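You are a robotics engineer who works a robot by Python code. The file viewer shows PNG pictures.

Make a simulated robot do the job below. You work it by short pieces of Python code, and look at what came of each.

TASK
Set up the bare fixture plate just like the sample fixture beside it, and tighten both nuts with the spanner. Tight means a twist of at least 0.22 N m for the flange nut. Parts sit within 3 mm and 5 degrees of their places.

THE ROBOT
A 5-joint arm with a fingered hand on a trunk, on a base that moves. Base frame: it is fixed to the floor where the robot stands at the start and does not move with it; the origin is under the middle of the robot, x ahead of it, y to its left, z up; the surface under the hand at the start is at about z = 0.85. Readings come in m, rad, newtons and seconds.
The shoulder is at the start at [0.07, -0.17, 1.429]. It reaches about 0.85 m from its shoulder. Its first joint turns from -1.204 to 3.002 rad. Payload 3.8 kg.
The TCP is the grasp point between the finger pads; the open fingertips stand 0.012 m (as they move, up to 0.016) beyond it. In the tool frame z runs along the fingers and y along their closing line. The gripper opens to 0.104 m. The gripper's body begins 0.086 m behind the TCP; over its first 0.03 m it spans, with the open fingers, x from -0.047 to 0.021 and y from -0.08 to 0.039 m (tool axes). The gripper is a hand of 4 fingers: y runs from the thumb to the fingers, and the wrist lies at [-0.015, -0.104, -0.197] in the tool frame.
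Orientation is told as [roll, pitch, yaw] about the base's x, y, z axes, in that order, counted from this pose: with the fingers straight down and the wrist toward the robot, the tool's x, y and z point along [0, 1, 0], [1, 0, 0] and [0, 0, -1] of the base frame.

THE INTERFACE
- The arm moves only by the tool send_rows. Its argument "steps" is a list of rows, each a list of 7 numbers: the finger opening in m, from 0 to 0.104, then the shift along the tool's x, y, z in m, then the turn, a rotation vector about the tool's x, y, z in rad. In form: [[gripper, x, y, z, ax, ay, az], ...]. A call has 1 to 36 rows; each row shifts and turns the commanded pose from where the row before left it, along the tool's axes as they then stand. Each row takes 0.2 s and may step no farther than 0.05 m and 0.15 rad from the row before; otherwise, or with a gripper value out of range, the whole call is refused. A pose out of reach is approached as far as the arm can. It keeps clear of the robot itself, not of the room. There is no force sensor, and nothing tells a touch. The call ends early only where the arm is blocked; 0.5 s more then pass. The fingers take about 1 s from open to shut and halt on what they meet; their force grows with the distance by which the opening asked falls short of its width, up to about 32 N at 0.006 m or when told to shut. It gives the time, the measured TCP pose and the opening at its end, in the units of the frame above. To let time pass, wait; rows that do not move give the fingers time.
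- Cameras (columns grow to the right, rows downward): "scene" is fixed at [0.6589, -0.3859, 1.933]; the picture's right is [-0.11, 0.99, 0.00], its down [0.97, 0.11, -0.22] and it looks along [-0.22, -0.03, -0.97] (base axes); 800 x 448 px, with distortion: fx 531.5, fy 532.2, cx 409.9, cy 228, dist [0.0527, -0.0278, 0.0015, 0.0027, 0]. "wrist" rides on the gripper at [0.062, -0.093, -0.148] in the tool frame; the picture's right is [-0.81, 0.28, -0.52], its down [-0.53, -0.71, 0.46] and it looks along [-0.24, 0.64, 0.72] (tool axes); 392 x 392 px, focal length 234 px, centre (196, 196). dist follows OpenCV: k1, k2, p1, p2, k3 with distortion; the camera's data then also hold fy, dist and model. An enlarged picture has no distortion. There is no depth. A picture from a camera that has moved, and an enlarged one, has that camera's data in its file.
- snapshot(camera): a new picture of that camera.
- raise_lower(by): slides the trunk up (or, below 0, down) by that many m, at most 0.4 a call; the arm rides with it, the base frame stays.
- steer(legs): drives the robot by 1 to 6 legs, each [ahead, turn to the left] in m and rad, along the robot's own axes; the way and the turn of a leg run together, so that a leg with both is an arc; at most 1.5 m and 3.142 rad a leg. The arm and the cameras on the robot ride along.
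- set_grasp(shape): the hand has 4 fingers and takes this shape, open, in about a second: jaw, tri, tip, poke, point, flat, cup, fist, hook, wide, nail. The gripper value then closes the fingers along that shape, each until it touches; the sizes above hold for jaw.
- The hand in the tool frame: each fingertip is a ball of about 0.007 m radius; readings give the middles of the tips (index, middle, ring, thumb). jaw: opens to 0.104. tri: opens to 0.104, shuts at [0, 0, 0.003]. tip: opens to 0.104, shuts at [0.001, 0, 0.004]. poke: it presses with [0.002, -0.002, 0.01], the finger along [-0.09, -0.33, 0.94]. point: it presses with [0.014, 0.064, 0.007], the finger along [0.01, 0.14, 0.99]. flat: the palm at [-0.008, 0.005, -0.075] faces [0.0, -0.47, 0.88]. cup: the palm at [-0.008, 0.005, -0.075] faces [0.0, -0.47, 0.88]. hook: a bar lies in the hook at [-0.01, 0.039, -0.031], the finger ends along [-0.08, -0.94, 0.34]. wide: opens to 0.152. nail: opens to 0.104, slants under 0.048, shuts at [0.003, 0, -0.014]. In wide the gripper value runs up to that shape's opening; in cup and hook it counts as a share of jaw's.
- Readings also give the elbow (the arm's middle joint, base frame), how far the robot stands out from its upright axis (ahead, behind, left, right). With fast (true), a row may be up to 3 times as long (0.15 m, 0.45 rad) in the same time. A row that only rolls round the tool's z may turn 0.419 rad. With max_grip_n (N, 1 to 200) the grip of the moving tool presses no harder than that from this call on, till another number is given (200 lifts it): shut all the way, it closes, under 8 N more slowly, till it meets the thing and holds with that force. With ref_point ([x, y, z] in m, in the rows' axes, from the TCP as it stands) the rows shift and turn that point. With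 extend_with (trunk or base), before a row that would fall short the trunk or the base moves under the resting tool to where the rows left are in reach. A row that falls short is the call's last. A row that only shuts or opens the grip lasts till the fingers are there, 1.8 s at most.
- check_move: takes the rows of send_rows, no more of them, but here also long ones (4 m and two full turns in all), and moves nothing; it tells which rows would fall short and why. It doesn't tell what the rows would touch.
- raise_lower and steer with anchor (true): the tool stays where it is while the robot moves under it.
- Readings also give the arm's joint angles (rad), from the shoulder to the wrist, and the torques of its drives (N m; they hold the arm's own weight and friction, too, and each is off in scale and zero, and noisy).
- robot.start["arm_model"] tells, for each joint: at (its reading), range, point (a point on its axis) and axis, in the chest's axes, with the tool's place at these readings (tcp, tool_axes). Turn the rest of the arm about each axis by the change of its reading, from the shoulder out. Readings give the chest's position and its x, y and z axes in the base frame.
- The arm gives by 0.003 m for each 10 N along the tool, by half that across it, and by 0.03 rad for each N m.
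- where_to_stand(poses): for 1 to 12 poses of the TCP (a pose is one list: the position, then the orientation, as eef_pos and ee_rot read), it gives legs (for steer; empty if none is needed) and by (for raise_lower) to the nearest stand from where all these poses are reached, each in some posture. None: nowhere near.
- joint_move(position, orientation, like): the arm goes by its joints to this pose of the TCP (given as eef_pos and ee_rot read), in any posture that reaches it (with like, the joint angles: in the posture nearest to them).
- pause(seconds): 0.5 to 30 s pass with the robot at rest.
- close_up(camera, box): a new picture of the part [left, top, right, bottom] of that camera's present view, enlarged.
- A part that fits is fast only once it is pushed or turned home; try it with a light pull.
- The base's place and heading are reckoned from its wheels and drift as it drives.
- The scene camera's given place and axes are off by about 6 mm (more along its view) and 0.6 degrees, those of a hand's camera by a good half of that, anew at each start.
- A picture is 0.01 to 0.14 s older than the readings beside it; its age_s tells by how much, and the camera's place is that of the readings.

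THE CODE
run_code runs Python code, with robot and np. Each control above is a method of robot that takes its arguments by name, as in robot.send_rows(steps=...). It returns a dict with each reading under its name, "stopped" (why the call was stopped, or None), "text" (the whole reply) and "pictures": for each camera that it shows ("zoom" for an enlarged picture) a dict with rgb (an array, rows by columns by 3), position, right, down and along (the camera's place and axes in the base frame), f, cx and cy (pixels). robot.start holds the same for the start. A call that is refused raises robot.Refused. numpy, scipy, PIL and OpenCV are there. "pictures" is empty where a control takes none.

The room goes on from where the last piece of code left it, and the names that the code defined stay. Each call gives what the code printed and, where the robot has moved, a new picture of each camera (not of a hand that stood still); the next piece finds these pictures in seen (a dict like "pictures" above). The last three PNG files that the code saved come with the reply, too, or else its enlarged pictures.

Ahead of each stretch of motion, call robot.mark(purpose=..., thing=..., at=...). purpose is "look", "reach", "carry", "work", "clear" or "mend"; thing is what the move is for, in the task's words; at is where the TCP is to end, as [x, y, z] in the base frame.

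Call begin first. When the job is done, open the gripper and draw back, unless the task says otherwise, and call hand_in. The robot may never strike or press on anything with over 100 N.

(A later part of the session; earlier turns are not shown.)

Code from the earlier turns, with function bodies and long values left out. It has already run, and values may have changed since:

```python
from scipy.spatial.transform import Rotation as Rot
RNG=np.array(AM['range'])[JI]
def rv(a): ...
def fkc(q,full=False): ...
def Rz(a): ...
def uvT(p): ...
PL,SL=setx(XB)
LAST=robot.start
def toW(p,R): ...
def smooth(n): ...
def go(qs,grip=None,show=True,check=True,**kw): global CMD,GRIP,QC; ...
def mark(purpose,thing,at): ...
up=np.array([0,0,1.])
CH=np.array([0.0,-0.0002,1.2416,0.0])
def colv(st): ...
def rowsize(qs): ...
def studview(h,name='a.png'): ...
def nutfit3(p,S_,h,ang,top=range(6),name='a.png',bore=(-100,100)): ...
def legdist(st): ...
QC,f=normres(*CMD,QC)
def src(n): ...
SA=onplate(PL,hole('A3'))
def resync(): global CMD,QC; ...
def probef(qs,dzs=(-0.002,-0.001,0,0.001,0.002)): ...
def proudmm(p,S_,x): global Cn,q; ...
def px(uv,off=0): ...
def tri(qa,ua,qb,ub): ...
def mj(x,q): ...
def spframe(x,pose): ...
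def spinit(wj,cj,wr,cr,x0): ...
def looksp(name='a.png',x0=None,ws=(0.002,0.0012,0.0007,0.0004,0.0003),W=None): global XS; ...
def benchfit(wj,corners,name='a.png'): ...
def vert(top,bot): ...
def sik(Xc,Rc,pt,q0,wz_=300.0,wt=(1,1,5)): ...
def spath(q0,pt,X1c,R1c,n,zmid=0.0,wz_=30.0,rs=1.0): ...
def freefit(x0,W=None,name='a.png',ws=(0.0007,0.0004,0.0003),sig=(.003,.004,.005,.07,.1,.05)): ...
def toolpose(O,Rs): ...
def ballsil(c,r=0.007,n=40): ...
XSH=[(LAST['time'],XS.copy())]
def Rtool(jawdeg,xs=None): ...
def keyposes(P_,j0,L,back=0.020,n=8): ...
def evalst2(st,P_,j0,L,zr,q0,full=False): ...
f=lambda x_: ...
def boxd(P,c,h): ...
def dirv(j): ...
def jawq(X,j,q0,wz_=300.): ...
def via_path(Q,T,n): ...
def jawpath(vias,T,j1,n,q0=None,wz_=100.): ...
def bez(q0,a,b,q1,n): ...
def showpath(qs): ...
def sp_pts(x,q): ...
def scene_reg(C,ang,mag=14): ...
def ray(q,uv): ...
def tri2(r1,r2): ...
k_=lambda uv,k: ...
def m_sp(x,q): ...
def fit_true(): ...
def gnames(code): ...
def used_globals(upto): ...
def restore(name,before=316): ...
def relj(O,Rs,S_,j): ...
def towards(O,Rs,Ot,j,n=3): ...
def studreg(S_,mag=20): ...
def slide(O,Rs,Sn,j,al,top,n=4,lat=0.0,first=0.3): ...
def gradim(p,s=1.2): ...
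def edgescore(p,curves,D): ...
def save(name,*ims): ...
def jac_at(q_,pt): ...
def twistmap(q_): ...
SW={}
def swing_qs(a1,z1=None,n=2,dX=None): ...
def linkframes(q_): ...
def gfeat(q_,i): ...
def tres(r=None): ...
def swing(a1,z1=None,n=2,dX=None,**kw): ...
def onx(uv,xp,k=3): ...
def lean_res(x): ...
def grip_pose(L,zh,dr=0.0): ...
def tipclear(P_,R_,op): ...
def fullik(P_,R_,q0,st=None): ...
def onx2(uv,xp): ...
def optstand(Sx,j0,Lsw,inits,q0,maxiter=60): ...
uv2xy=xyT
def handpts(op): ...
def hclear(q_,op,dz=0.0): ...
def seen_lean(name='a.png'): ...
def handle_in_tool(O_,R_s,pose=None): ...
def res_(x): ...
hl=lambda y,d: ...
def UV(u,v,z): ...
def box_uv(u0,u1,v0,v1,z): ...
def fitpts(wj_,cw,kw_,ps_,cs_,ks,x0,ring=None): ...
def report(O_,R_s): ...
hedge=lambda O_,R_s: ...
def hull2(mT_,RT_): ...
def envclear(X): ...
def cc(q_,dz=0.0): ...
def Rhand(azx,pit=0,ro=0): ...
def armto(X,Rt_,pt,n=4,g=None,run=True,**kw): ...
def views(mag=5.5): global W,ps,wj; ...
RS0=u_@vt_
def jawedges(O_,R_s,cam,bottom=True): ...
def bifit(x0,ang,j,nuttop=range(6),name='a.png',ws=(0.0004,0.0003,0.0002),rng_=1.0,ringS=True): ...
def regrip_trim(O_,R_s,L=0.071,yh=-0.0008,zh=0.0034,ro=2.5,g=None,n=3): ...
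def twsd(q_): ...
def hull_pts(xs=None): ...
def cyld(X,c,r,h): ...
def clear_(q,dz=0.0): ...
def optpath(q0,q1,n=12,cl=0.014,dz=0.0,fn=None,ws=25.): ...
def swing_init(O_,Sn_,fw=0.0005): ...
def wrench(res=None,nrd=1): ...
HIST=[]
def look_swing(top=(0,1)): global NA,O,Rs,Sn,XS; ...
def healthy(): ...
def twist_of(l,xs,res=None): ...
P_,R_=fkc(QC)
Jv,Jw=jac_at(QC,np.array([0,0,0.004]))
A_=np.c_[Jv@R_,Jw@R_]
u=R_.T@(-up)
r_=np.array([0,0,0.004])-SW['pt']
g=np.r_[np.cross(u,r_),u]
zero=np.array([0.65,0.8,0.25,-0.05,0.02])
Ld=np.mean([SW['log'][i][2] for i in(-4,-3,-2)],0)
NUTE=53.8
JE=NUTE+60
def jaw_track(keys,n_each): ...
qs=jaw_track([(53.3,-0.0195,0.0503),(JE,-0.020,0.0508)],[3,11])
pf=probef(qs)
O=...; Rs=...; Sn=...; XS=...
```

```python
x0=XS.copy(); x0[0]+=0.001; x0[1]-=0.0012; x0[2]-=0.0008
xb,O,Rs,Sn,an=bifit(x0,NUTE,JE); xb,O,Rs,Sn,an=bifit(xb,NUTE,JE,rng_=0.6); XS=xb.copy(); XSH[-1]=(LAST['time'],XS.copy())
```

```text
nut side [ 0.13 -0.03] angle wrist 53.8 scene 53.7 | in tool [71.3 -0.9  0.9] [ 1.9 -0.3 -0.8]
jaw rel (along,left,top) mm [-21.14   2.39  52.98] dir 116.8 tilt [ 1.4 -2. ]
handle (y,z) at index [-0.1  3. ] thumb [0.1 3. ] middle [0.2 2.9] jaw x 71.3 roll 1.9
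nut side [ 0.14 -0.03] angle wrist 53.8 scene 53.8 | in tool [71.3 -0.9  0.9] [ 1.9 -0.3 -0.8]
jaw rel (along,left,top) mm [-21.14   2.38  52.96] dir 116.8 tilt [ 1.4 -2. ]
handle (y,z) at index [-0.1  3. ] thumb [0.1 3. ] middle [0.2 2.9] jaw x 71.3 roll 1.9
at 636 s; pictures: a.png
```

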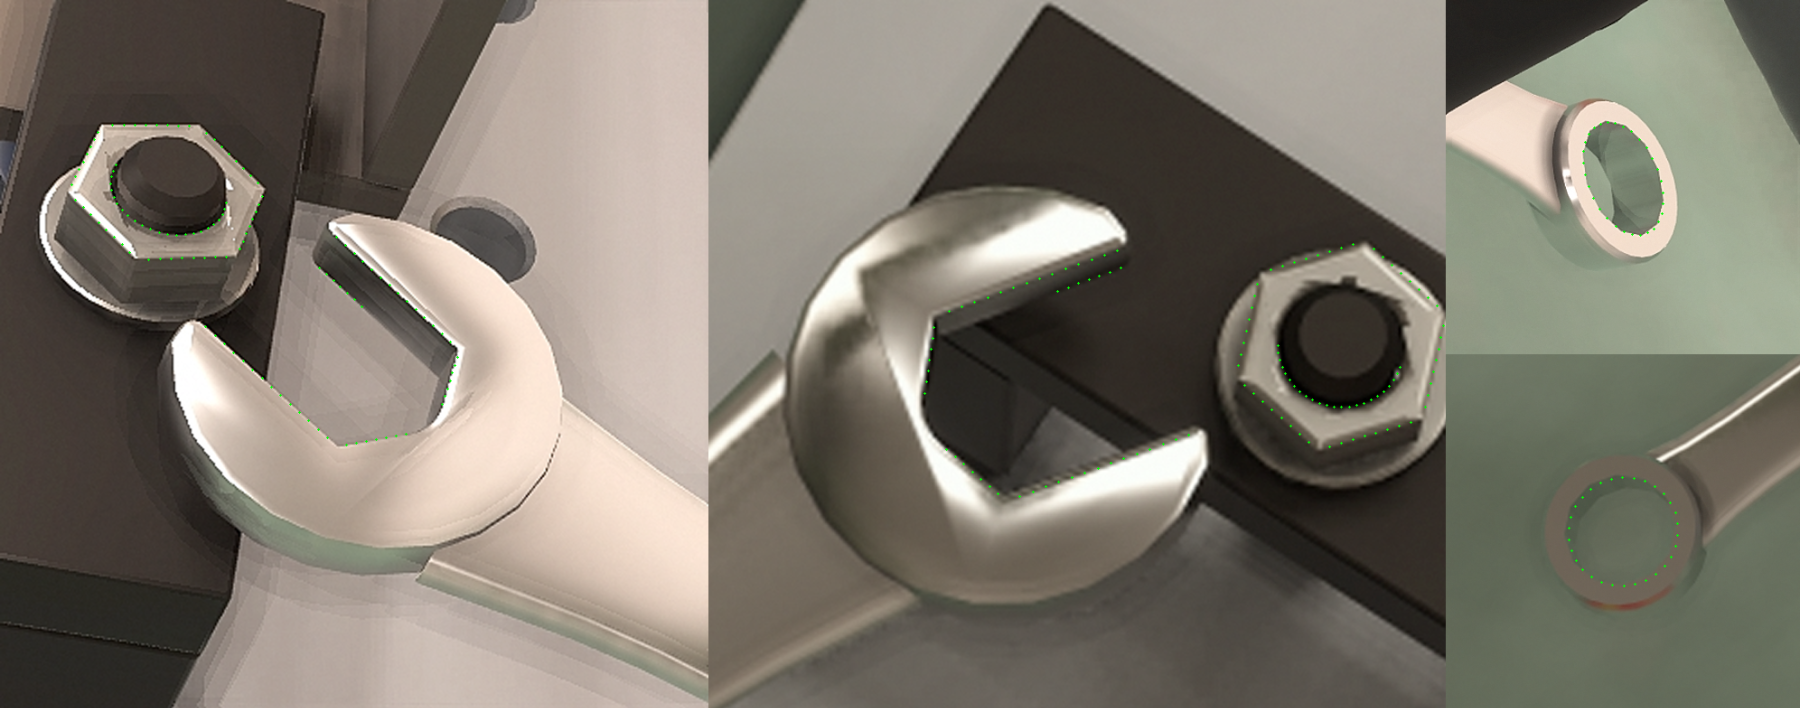

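```python
xb,O,Rs,Sn,an=bifit(XS,NUTE,JE)
print(xb, an)
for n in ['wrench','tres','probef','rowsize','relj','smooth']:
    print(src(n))
qs=slide(O,Rs,Sn,JE,-0.0112,0.0495,n=4,first=0.2)
print(np.round(qs,3)); print(QC.round(3)); print(probef(qs))
```

```text
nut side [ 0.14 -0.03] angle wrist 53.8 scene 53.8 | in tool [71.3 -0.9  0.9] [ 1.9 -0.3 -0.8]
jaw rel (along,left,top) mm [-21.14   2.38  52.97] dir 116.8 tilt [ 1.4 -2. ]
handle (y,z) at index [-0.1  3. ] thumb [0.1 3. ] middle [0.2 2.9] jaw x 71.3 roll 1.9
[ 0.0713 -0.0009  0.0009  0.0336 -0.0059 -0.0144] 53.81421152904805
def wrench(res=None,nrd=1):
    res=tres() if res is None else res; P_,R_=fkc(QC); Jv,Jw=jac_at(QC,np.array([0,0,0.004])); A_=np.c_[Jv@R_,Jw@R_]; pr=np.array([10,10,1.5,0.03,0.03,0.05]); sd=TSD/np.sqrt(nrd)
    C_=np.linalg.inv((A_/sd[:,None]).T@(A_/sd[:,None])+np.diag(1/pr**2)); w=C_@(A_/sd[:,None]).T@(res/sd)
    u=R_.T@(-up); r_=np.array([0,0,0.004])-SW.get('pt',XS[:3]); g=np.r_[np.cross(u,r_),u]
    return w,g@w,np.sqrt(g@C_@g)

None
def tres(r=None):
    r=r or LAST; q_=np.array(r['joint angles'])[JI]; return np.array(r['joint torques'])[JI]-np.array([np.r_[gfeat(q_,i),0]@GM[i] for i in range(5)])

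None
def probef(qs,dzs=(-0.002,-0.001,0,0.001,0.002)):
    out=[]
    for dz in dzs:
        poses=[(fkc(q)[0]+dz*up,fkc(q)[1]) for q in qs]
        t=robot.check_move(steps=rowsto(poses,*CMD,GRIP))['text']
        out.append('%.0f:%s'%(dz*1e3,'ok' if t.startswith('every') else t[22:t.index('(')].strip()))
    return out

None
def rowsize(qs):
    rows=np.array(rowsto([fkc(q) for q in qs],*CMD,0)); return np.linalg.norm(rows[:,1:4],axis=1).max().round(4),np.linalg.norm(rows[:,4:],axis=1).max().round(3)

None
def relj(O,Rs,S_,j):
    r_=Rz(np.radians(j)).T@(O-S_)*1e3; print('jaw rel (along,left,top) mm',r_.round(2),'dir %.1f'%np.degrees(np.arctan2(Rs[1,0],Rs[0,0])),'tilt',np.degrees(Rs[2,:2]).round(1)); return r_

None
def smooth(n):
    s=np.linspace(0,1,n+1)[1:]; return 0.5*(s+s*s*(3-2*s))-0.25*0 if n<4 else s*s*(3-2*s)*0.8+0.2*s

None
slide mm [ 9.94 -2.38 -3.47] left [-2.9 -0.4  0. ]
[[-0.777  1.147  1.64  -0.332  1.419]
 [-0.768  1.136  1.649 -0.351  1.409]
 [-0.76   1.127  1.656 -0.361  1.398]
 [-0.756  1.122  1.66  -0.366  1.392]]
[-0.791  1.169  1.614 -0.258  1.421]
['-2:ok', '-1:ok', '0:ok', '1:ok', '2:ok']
at 636 s; pictures: scene, wrist, a.png
```

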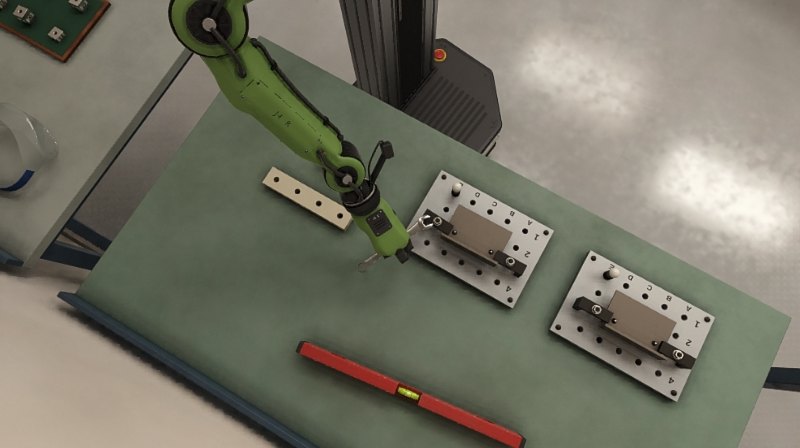

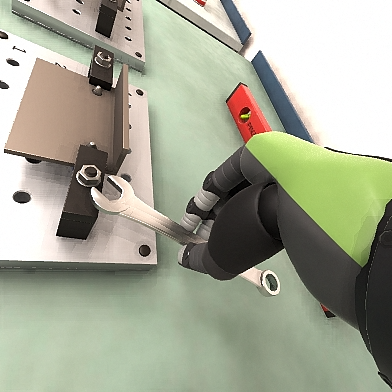

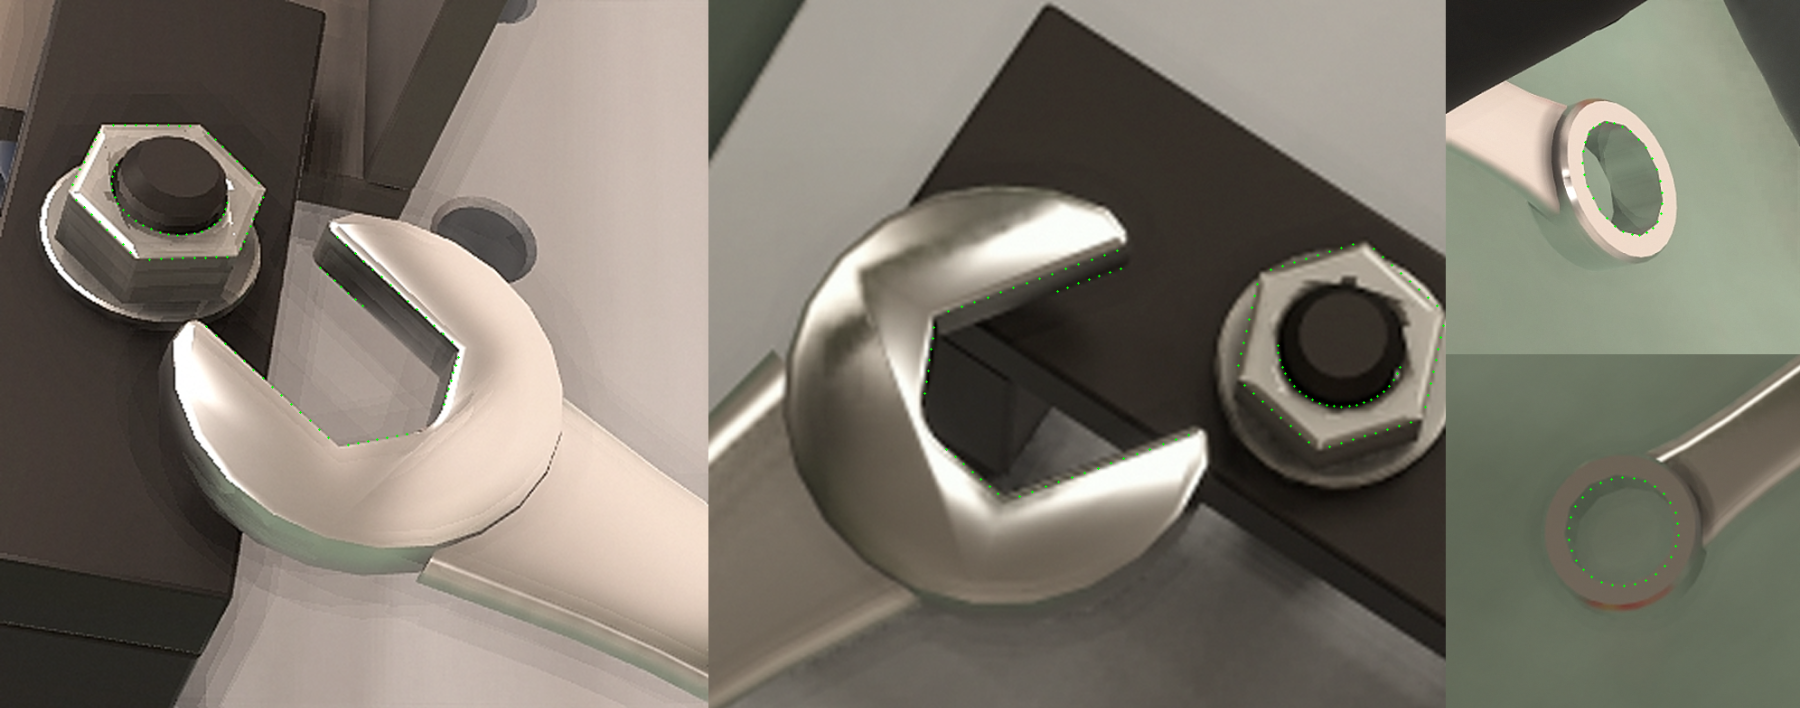

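```python
XS=xb.copy()
qs=slide(O,Rs,Sn,JE,-0.0125,0.0495,n=4,first=0.2)
r=go(qs); resync()
print(tres().round(2), LAST['opening'])
xb,O,Rs,Sn,an=bifit(XS,NUTE,JE)
```

```text
slide mm [ 8.64 -2.38 -3.47] left [-2.8 -0.4  0. ]
t 638.3 stop None pos [ 0.4582 -0.426   0.9204] rpy [-0.29 -4.76 37.87] open 0.0089 err mm [0.5 1.5 0.6] deg [-0.05 -0.17 -0.03] tq [ 1.23 10.06  1.53  0.29  0.02]
[ 0.54  0.2  -0.27  0.07 -0.06] 0.0089
nut side [-0.02 -0.02] angle wrist 54.5 scene 54.3 | in tool [71.2 -1.   0.3] [ 1.9 -0.1 -0.8]
jaw rel (along,left,top) mm [-10.98   0.15  49.89] dir 113.6 tilt [ 0.3 -2.8]
handle (y,z) at index [-0.3  2.7] thumb [-0.2  2.7] middle [-0.   2.7] jaw x 71.2 roll 1.9
at 638 s; pictures: scene, wrist, a.png
```

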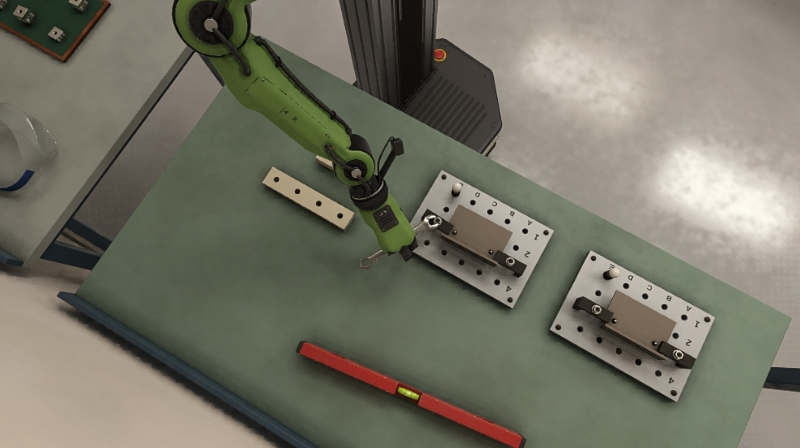

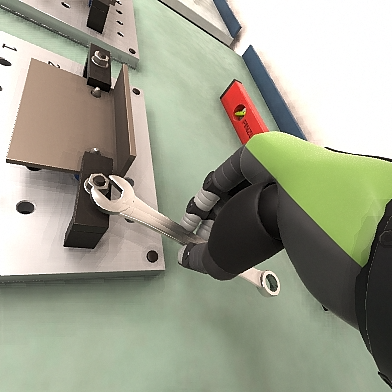

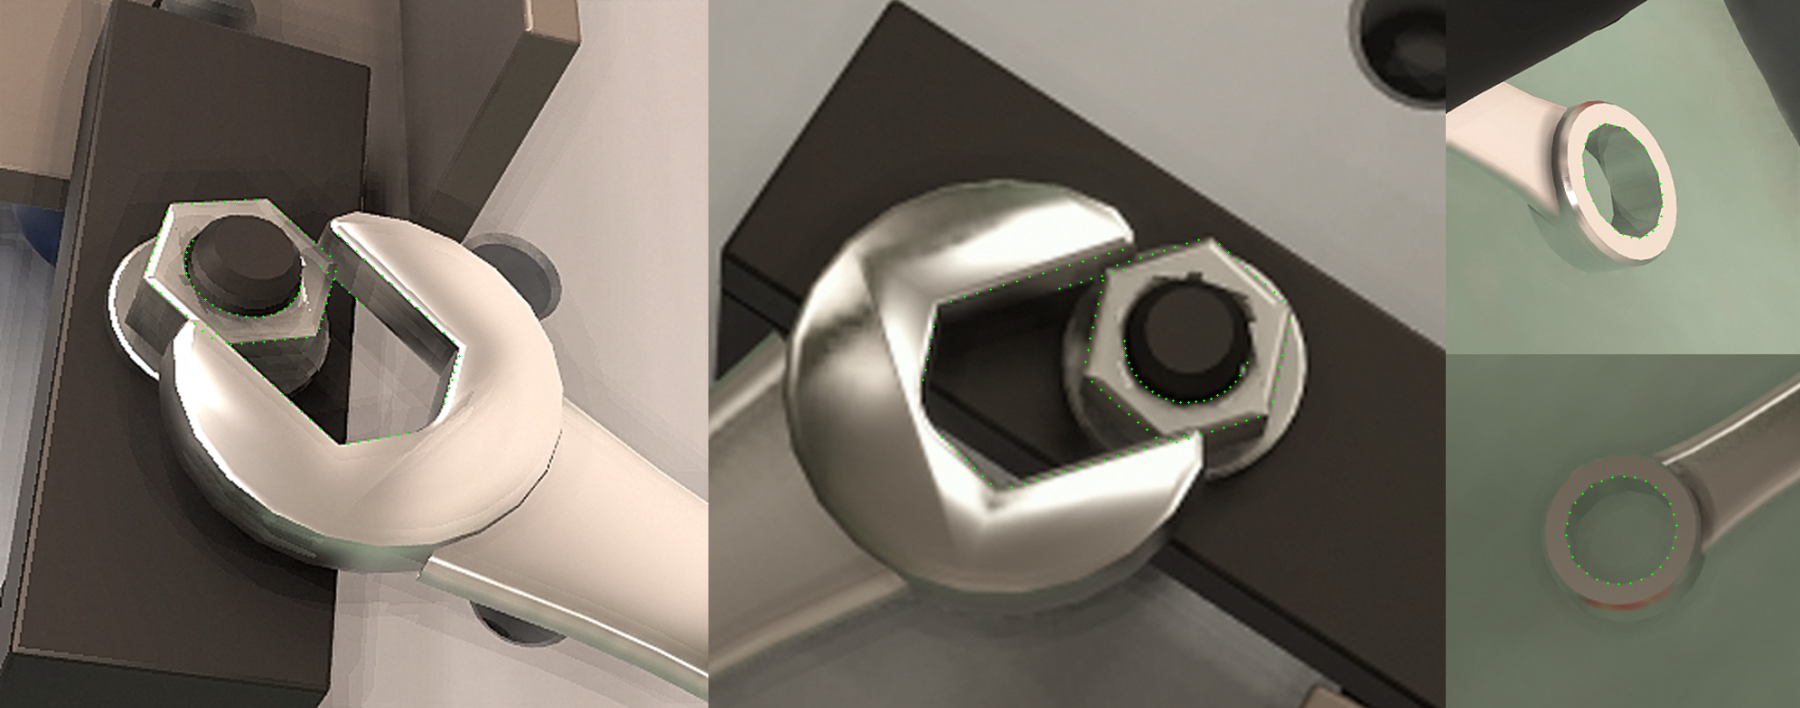

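```python
XS=xb.copy()
qs=slide(O,Rs,Sn,JE,-0.0014,0.0477,n=4,first=0.5)
print(probef(qs))
r=go(qs); resync()
print(tres().round(2), LAST['opening'])
xb,O,Rs,Sn,an=bifit(XS,NUTE,JE,nuttop=[0,1])
```

```text
slide mm [ 9.58 -0.15 -2.19] left [-3.8 -0.6  0. ]
['-2:ok', '-1:ok', '0:ok', '1:ok', '2:ok']
t 639.6 stop None pos [ 0.4541 -0.4174  0.9186] rpy [-0.4  -5.5  37.76] open 0.0085 err mm [-0.2  1.1  0.7] deg [-0.15 -0.01 -0.26] tq [ 1.71 10.21  2.84  0.35  0.06]
[ 1.15  0.3   0.77  0.09 -0.02] 0.0085
nut side [ 0.17 -0.03] angle wrist 53.9 scene 53.8 | in tool [70.7 -0.9 -0.2] [ 3.7  0.6 -0.9]
jaw rel (along,left,top) mm [-2.96 -0.01 47.68] dir 113.7 tilt [ 0.6 -1.7]
handle (y,z) at index [-0.1  3. ] thumb [0.1 3.1] middle [0.2 3.2] jaw x 70.7 roll 3.7
at 640 s; pictures: scene, wrist, a.png
```

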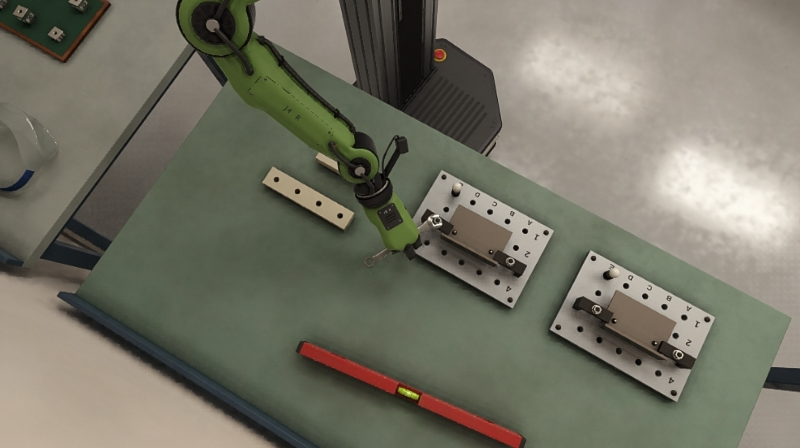

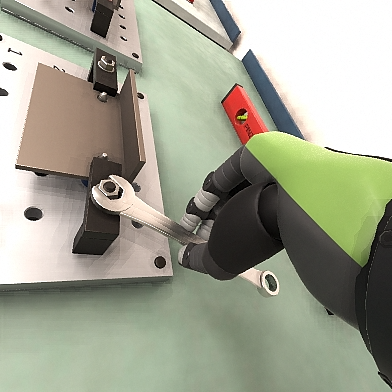

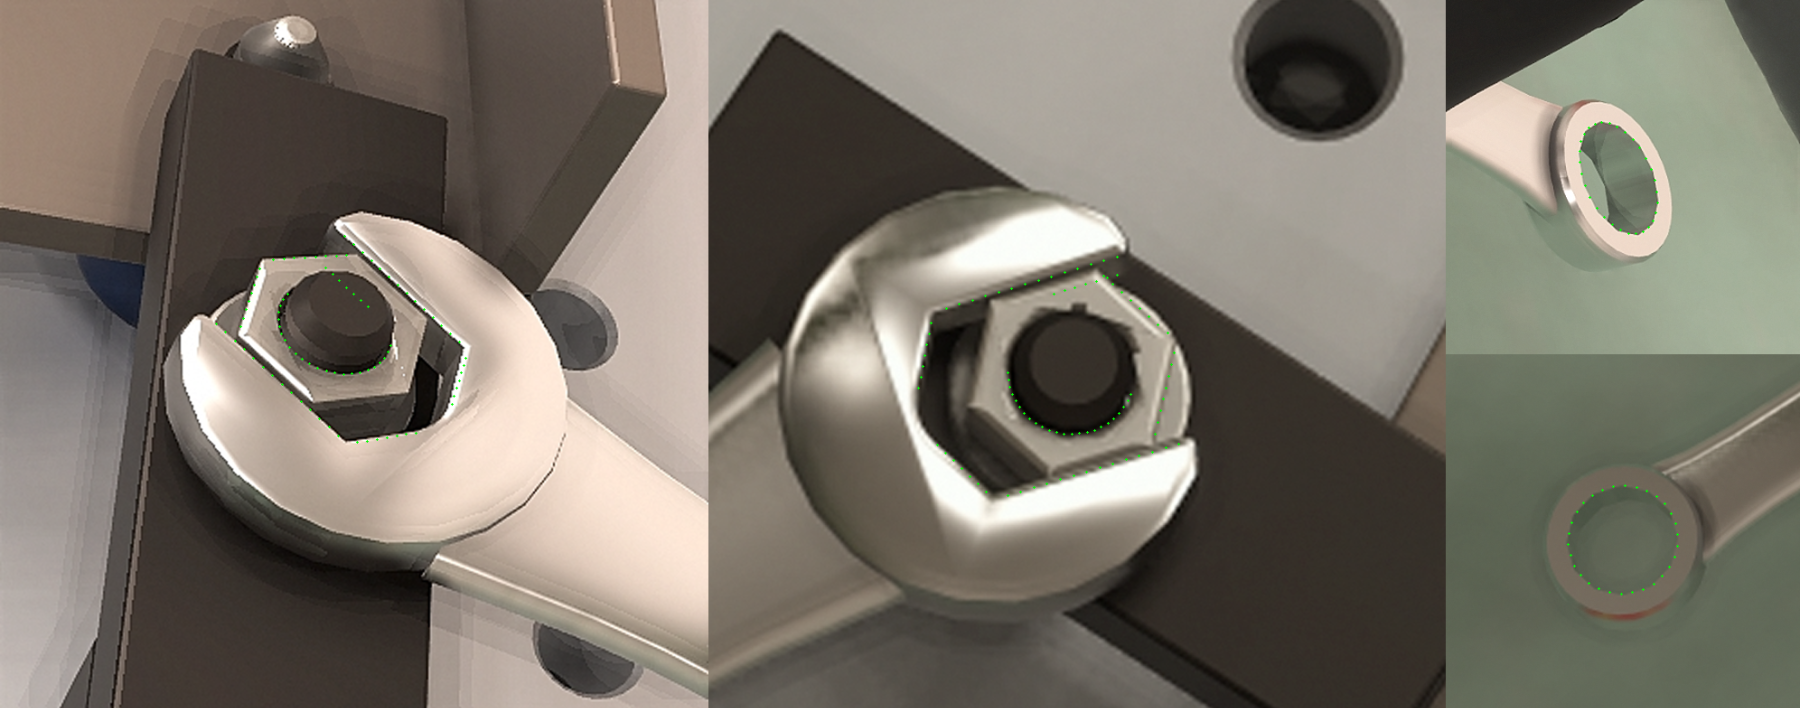

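```python
XS=xb.copy()
for h in HIST[-16:]: print(np.round(h,2))
for t_,x_ in XSH[-16:]: print(t_,(x_[:3]*1e3).round(1),np.degrees(x_[3:]).round(1))
print(wrench()[0].round(2))
swing_init(O,Sn,fw=0.0015)
q_=QC
for a_ in range(0,70,6):
    q_,e_,d_=sik(SW['X'],Rz(-np.radians(a_))@SW['R'],SW['pt'],q_)
    Rw=Rz(CH[3])@fkc(q_)[1]@rv(XS[3:])@RS0
    print(a_,e_.round(1),q_.round(2),'spanner tilt',np.degrees(Rw[2,:2]).round(1))
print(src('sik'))
```

```text
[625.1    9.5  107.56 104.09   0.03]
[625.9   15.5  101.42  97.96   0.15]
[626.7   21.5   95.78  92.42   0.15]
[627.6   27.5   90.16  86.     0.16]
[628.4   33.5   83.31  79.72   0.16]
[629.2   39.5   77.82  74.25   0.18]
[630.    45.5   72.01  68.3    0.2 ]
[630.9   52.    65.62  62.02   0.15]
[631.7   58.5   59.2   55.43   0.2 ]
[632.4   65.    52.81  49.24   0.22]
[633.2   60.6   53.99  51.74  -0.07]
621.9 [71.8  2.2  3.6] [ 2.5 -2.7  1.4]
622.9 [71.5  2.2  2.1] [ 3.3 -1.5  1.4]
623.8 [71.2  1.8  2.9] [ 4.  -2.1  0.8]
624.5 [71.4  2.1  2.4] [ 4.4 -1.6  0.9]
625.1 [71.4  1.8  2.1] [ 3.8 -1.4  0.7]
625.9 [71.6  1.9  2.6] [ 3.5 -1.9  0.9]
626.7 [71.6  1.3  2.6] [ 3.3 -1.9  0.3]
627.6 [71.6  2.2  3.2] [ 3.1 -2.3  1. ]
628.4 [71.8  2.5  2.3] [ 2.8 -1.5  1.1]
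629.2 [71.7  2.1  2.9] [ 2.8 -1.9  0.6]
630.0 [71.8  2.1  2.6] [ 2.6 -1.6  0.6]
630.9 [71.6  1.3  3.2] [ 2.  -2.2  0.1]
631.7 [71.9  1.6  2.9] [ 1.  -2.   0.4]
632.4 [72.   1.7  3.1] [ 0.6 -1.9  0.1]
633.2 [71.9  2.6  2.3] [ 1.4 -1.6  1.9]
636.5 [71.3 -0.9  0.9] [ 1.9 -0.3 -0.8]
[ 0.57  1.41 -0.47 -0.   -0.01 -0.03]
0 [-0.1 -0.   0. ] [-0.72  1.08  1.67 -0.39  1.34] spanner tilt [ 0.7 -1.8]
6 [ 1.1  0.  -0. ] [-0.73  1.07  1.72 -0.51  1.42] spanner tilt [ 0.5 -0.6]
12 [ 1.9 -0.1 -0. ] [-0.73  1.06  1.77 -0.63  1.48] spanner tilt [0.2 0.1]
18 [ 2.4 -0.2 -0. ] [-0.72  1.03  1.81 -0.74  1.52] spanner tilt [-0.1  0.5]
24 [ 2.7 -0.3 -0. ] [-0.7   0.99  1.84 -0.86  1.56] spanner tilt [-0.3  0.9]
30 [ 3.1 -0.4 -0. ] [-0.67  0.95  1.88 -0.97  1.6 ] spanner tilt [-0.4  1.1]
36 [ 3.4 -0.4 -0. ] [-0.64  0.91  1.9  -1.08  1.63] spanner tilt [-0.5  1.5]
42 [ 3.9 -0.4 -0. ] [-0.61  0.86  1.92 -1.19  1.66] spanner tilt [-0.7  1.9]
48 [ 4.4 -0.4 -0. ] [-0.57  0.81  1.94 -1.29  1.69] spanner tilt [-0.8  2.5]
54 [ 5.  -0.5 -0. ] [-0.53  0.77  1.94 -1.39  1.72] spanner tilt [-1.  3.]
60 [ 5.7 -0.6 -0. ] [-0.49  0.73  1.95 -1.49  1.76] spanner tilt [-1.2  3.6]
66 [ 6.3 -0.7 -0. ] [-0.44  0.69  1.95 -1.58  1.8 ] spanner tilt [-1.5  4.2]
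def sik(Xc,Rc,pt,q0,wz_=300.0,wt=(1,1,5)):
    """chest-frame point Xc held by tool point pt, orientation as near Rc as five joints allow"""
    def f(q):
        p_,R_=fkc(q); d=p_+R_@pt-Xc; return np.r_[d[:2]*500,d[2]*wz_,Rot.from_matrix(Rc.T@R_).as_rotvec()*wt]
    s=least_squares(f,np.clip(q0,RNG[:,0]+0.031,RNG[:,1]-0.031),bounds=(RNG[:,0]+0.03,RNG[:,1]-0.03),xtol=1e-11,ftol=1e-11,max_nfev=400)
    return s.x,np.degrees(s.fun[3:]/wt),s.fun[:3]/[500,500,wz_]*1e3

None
at 640 s; pictures: none, as the robot has not moved
```

```python
robot.mark(purpose='work',thing='nut on E3',at=[0.375,-0.425,0.918])
for a_ in (5,11.5,18,24.5):
    T_,w=swing(a_); look_swing()
    if not healthy() or LAST['opening']<0.0062: print('UNHEALTHY'); break
```

```text
t 640.3 a 5 err tool mm [-0.3  0.4 -1.5] res [-0.73 -0.9   0.96  0.16  0.07] F [ 1.4 -2.5 -0.5] Mz 0.02 twist 0.21 +-0.09 open 0.0085
nut side [ 0.21 -0.1 ] angle wrist 53.2 scene 53.1 | in tool [70.8 -1.3  0.4] [ 5.3  0.1 -1.9]
jaw rel (along,left,top) mm [-2.13 -0.14 47.72] dir 110.0 tilt [-0.4  0.6]
handle (y,z) at index [0.4 3.1] thumb [0.7 3.1] middle [1.  3.1] jaw x 70.8 roll 5.3
cmd 108.8 nut 113.2 jaw 110.0 [[0.0081, 0.0112, 0.0042], [-0.0086, 0.0114, 0.0045]] [-0.0017, -0.0118, 0.0027]
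t 641.2 a 11.5 err tool mm [0.3 1.7 0.5] res [-0.15 -1.26  1.17  0.45  0.1 ] F [ 2.4 -2.   0.2] Mz 0.02 twist 0.17 +-0.09 open 0.0073
nut side [ 0.18 -0.04] angle wrist 48.2 scene 47.9 | in tool [70.9 -1.9 -0.3] [ 4.4  0.9 -3. ]
jaw rel (along,left,top) mm [-2.15 -0.14 47.71] dir 104.4 tilt [0.3 0.9]
handle (y,z) at index [1.1 3.2] thumb [1.6 3.4] middle [2.1 3.6] jaw x 71.0 roll 4.5
cmd 102.3 nut 108.2 jaw 104.4 [[0.0078, 0.0118, 0.0045], [-0.0076, 0.013, 0.0042]] [-0.0008, -0.0112, 0.003]
t 642.1 a 18 err tool mm [-0.5  1.3 -0. ] res [-0.51 -1.46  1.75  0.4   0.06] F [ 2.2 -4.  -0.8] Mz 0.01 twist 0.31 +-0.09 open 0.0077
nut side [ 0.12 -0.07] angle wrist 41.4 scene 40.6 | in tool [71.  -2.1 -0.7] [ 3.6  1.1 -3. ]
jaw rel (along,left,top) mm [-2.11 -0.06 47.8 ] dir 97.9 tilt [0.1 0.5]
handle (y,z) at index [1. 3.] thumb [1.5 3.2] middle [2.  3.4] jaw x 71.1 roll 3.7
cmd 95.8 nut 101.4 jaw 97.9 [[0.0078, 0.0118, 0.0045], [-0.0076, 0.013, 0.0042]] [-0.0008, -0.0112, 0.003]
t 643.0 a 24.5 err tool mm [0.4 2.2 0.6] res [-0.15 -1.48  1.16  0.14  0.04] F [ 1.1 -3.1 -0.7] Mz 0.02 twist 0.25 +-0.09 open 0.0086
nut side [ 0.15 -0.13] angle wrist 35.1 scene 34.7 | in tool [71.2 -2.3 -0.6] [ 3.6  0.9 -3.2]
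jaw rel (along,left,top) mm [-2.16 -0.08 47.76] dir 91.5 tilt [-0.3  0.9]
handle (y,z) at index [1. 3.] thumb [1.5 3.1] middle [2.  3.3] jaw x 71.2 roll 3.6
cmd 89.3 nut 95.1 jaw 91.5 [[0.0078, 0.0118, 0.0045], [-0.0076, 0.013, 0.0042]] [-0.0008, -0.0112, 0.003]
at 643 s; pictures: scene, wrist, a.png
```

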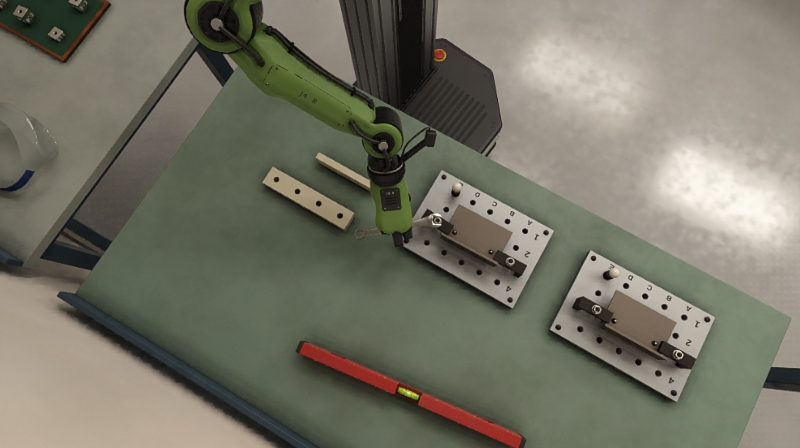

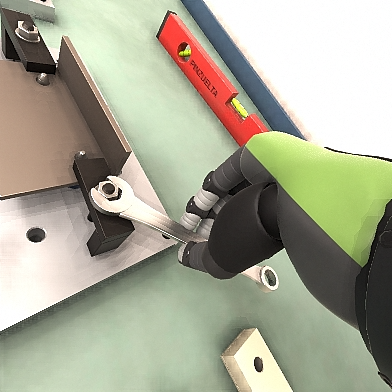

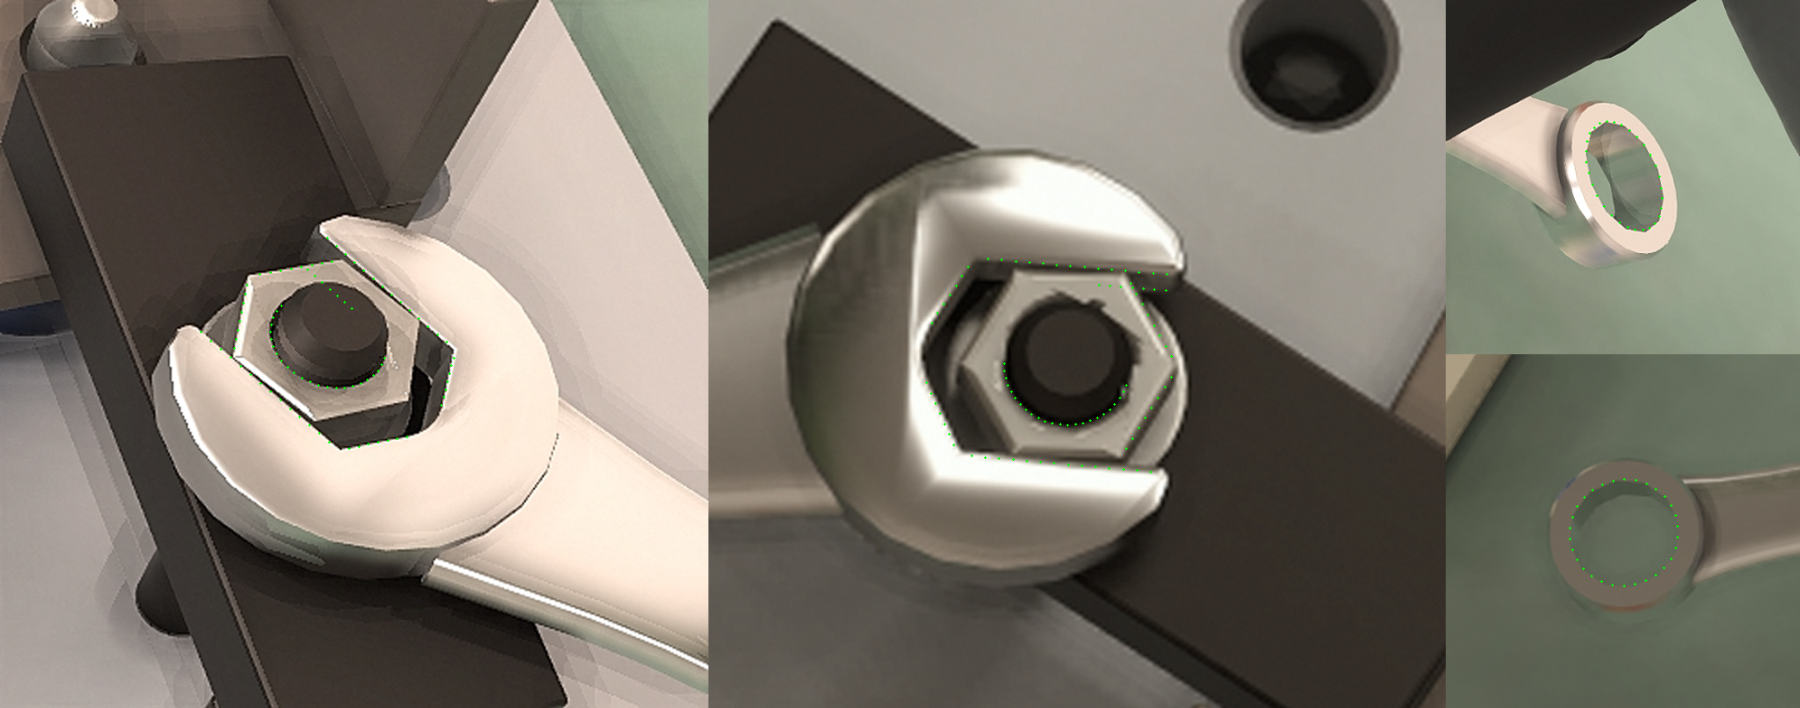

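```python
for a_ in (31,37.5,44,50.5):
    T_,w=swing(a_); look_swing()
    if not healthy() or LAST['opening']<0.0062: print('UNHEALTHY'); break
```

```text
t 643.8 a 31 err tool mm [-0.   2.2  0.4] res [-0.25 -2.11  1.66  0.26 -0.03] F [ 1.3 -5.  -0.9] Mz -0.00 twist 0.37 +-0.09 open 0.0086
nut side [0.02 0.08] angle wrist 29.2 scene 28.3 | in tool [71.2 -2.6 -0.4] [ 3.2  0.5 -3.1]
jaw rel (along,left,top) mm [-2.05 -0.03 47.83] dir 85.4 tilt [-0.4  0.6]
handle (y,z) at index [0.7 2.7] thumb [1.2 2.8] middle [1.7 2.9] jaw x 71.2 roll 3.2
cmd 82.8 nut 89.2 jaw 85.4 [[0.0078, 0.0118, 0.0045], [-0.0076, 0.013, 0.0042]] [-0.0008, -0.0112, 0.003]
t 644.7 a 37.5 err tool mm [ 0.5  1.5 -0.5] res [-0.32 -1.87  2.12  0.75  0.07] F [ 2.9 -5.6 -0.2] Mz 0.01 twist 0.42 +-0.09 open 0.0095
nut side [ 0.09 -0.1 ] angle wrist 22.0 scene 21.5 | in tool [70.9 -2.5 -0.4] [ 2.7  0.6 -3.2]
jaw rel (along,left,top) mm [-2.12  0.02 47.94] dir 78.6 tilt [-0.5  0.6]
handle (y,z) at index [0.9 2.8] thumb [1.4 2.9] middle [1.9 3. ] jaw x 70.9 roll 2.7
cmd 76.3 nut 82.0 jaw 78.6 [[0.0078, 0.0118, 0.0045], [-0.0076, 0.013, 0.0042]] [0.0003, -0.0113, 0.0032]
t 645.5 a 44 err tool mm [-1.   3.1  0.4] res [ 0.2  -1.83  1.61  0.36  0.04] F [ 1.4 -4.6 -0.7] Mz 0.02 twist 0.36 +-0.09 open 0.0102
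nut side [ 0.11 -0.02] angle wrist 15.3 scene 14.4 | in tool [71.3 -2.  -0.6] [ 2.1  0.7 -2.7]
jaw rel (along,left,top) mm [-2.14  0.04 47.95] dir 71.6 tilt [-0.4  0.6]
handle (y,z) at index [0.8 2.6] thumb [1.2 2.8] middle [1.7 2.9] jaw x 71.3 roll 2.1
cmd 69.8 nut 75.3 jaw 71.6 [[0.0078, 0.0118, 0.0045], [-0.0096, 0.0131, 0.004]] [0.0003, -0.0113, 0.0032]
t 646.2 a 50.5 err tool mm [-1.6  1.9 -0.5] res [ 0.31 -2.03  0.76  0.05 -0.08] F [-0.  -3.7 -0.2] Mz -0.01 twist 0.27 +-0.09 open 0.0096
nut side [-0.08  0.01] angle wrist 8.6 scene 7.8 | in tool [71.5 -2.3  0.1] [ 1.6 -0.1 -2.5]
jaw rel (along,left,top) mm [-2.05  0.02 47.91] dir 65.1 tilt [-0.8  0.6]
handle (y,z) at index [0.4 2.5] thumb [0.8 2.5] middle [1.2 2.5] jaw x 71.5 roll 1.6
cmd 63.3 nut 68.6 jaw 65.1 [[0.0078, 0.0118, 0.0045], [-0.0096, 0.0131, 0.004]] [-0.0004, -0.0126, 0.0025]
at 646 s; pictures: scene, wrist, a.png
```

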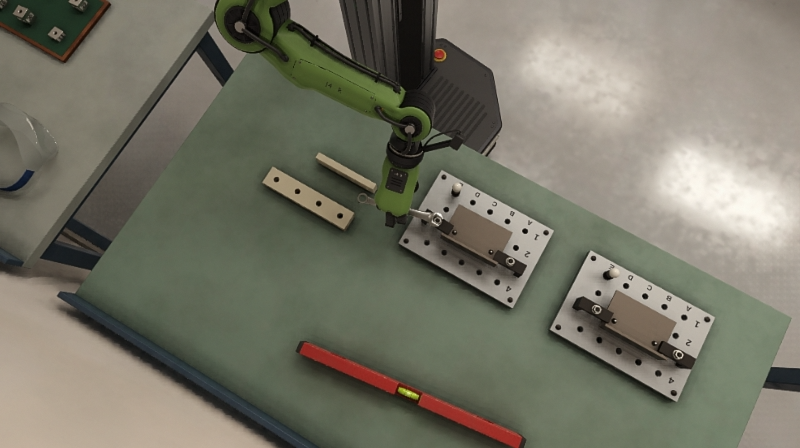

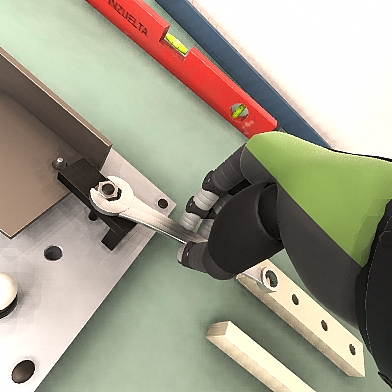

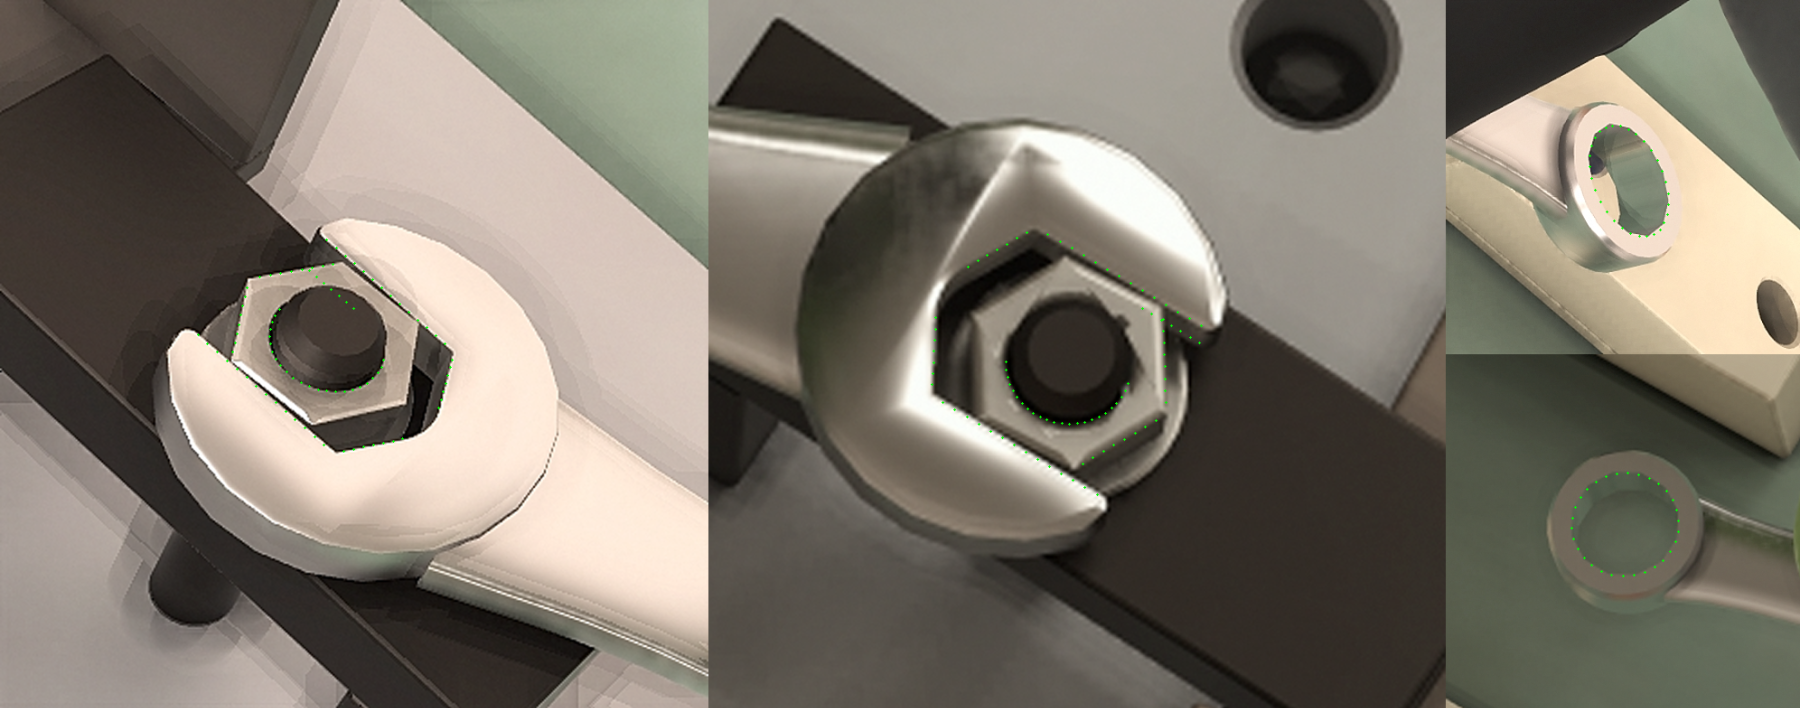

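```python
import time
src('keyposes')
print('now uv',uvT(CH),'SA uv',uvT(SA),'SL',SL)
XS_load=XS.copy()
XS=np.r_[0.0713,-0.0009,0.0005,np.radians([2.3,0.0,-0.8])]
t0=time.time()
resA=optstand(SA,191,65,[(0.085,-0.442,5,-0.215),(0.15,-0.42,-10,-0.25)],np.array([-1.12,2.26,0.76,1.75,0.54]))
print(time.time()-t0)
resB=optstand(SA,356.5,65,[(0.3,-0.3,-20,-0.5),(0.2,-0.25,-10,-0.45)],np.array([-0.72,1.08,1.67,-0.39,1.34]))
print(time.time()-t0)
XS=XS_load.copy()
```

```text
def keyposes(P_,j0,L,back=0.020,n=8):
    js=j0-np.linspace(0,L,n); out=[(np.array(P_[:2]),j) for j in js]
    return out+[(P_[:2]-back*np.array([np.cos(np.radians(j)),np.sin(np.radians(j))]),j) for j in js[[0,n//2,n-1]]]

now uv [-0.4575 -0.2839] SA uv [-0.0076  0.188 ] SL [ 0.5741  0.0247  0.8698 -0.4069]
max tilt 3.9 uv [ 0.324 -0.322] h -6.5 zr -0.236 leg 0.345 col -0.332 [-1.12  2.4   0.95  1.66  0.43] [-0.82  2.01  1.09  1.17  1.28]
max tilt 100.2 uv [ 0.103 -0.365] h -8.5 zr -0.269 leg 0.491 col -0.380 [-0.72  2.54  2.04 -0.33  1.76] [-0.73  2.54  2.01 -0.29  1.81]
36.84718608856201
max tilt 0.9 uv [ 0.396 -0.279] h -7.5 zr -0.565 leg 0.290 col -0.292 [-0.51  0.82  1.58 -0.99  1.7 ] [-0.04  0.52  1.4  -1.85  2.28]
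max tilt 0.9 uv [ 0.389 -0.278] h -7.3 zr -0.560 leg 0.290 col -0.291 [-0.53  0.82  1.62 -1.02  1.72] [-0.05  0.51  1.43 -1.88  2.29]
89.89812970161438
at 646 s; pictures: none, as the robot has not moved
```

```python
XS=np.r_[0.0713,-0.0009,0.0005,np.radians([2.3,0.0,-0.8])]
def evalrange(st,zr,js,q0,back=0.0):
    A=Rz(st[2]); q_=np.array(q0); E=[];Qs=[]
    for j in js:
        xy_=SA[:2]-back*np.array([np.cos(np.radians(j)),np.sin(np.radians(j))])
        q_,w_,d_=sik(np.r_[A[:2,:2].T@(xy_-st[:2]),zr],A.T@Rtool(j),XS[:3],q_); E.append(np.r_[w_,np.linalg.norm(d_)]); Qs.append(q_)
    return np.array(E),np.array(Qs)
js=np.linspace(356.5,266.5,7)
t0=time.time()
for u_,v_,h_,zr in [(0.39,-0.279,-7.5,-0.56),(0.39,-0.30,-7.5,-0.56),(0.36,-0.30,-5,-0.56),(0.33,-0.30,0,-0.56),(0.30,-0.30,5,-0.56),(0.25,-0.28,10,-0.56),(0.2,-0.28,15,-0.56),(0.2,-0.25,25,-0.56)]:
    st=np.r_[uv2xy(u_,v_),np.radians(h_)]
    E,Qs=evalrange(st,zr,js,[-0.51,0.82,1.58,-0.99,1.7])
    print((u_,v_,h_,zr),'leg %.3f col %.3f'%(legdist(st),colv(st)),'roll',E[:,0].round(1),'pitch',E[:,1].round(1),'d',E[:,3].max().round(1),Qs[0].round(2),Qs[-1].round(2))
print(time.time()-t0); print(RNG.round(2))
XS=XS_load.copy()
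```

```text
(0.39, -0.279, -7.5, -0.56) leg 0.291 col -0.292 roll [-0.5  0.1  0.6  0.7 -0.1 -2.  -3.5] pitch [ 0.1 -0.  -0.1 -0.2  0.1  1.1  5.1] d 0.0 [-0.52  0.82  1.61 -1.02  1.71] [ 0.19  0.44  1.13 -1.98  2.62]
(0.39, -0.3, -7.5, -0.56) leg 0.311 col -0.313 roll [-1.1  0.1  1.   1.3  0.8 -0.9 -3.6] pitch [ 0.1 -0.  -0.2 -0.3 -0.3  0.5  2.3] d 0.0 [-0.45  0.8   1.56 -1.02  1.65] [ 0.29  0.44  0.99 -1.96  2.56]
(0.36, -0.3, -5, -0.56) leg 0.316 col -0.307 roll [-0.   0.9  1.5  1.5  0.5 -1.6 -2.7] pitch [ 0.  -0.1 -0.3 -0.4 -0.2  1.   5.9] d 0.0 [-0.49  0.79  1.63 -1.09  1.7 ] [ 0.22  0.42  1.1  -1.98  2.67]
(0.33, -0.3, 0, -0.56) leg 0.323 col -0.295 roll [ 0.3  0.3  0.2 -0.5 -2.1 -3.  -2.4] pitch [-0.1 -0.1 -0.1  0.2  1.1  5.3 11.9] d 0.0 [-0.58  0.81  1.69 -1.14  1.83] [ 0.13  0.41  1.19 -1.98  2.82]
(0.3, -0.3, 5, -0.56) leg 0.332 col -0.283 roll [ 0.6 -0.2 -1.  -2.3 -4.3 -3.3 -2.1] pitch [-0.2  0.1  0.4  1.1  2.8  9.9 16.8] d 0.0 [-0.66  0.82  1.74 -1.19  1.95] [ 0.06  0.41  1.24 -1.98  2.96]
(0.25, -0.28, 10, -0.56) leg 0.336 col -0.251 roll [ 2.7  1.5  0.1 -1.9 -2.5  0.3  2.6] pitch [-1.1 -0.7 -0.   1.3  6.2 14.1 16.7] d 0.1 [-0.73  0.78  1.85 -1.29  2.04] [-0.15  0.39  1.52 -1.98  2.97]
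(0.2, -0.28, 15, -0.56) leg 0.364 col -0.240 roll [ 3.9  2.5  0.8 -1.6  0.2  3.1  5. ] pitch [-1.6 -1.2 -0.5  1.2  8.8 15.3 15.4] d 0.2 [-0.73  0.72  1.91 -1.39  2.07] [-0.22  0.37  1.62 -1.98  2.97]
(0.2, -0.25, 25, -0.56) leg 0.341 col -0.188 roll [ 2.9 -0.1 -3.1 -5.9 -5.9 -4.  -2. ] pitch [-2.3  0.1  3.1  7.6 14.7 16.  17.1] d 0.4 [-0.97  0.76  1.95 -1.35  2.37] [-0.46  0.42  1.72 -1.98  2.97]
0.8773653507232666
[[-1.15  2.97]
 [-0.4   2.57]
 [ 0.03  2.51]
 [-2.01  2.01]
 [-3.    3.  ]]
at 646 s; pictures: none, as the robot has not moved
```

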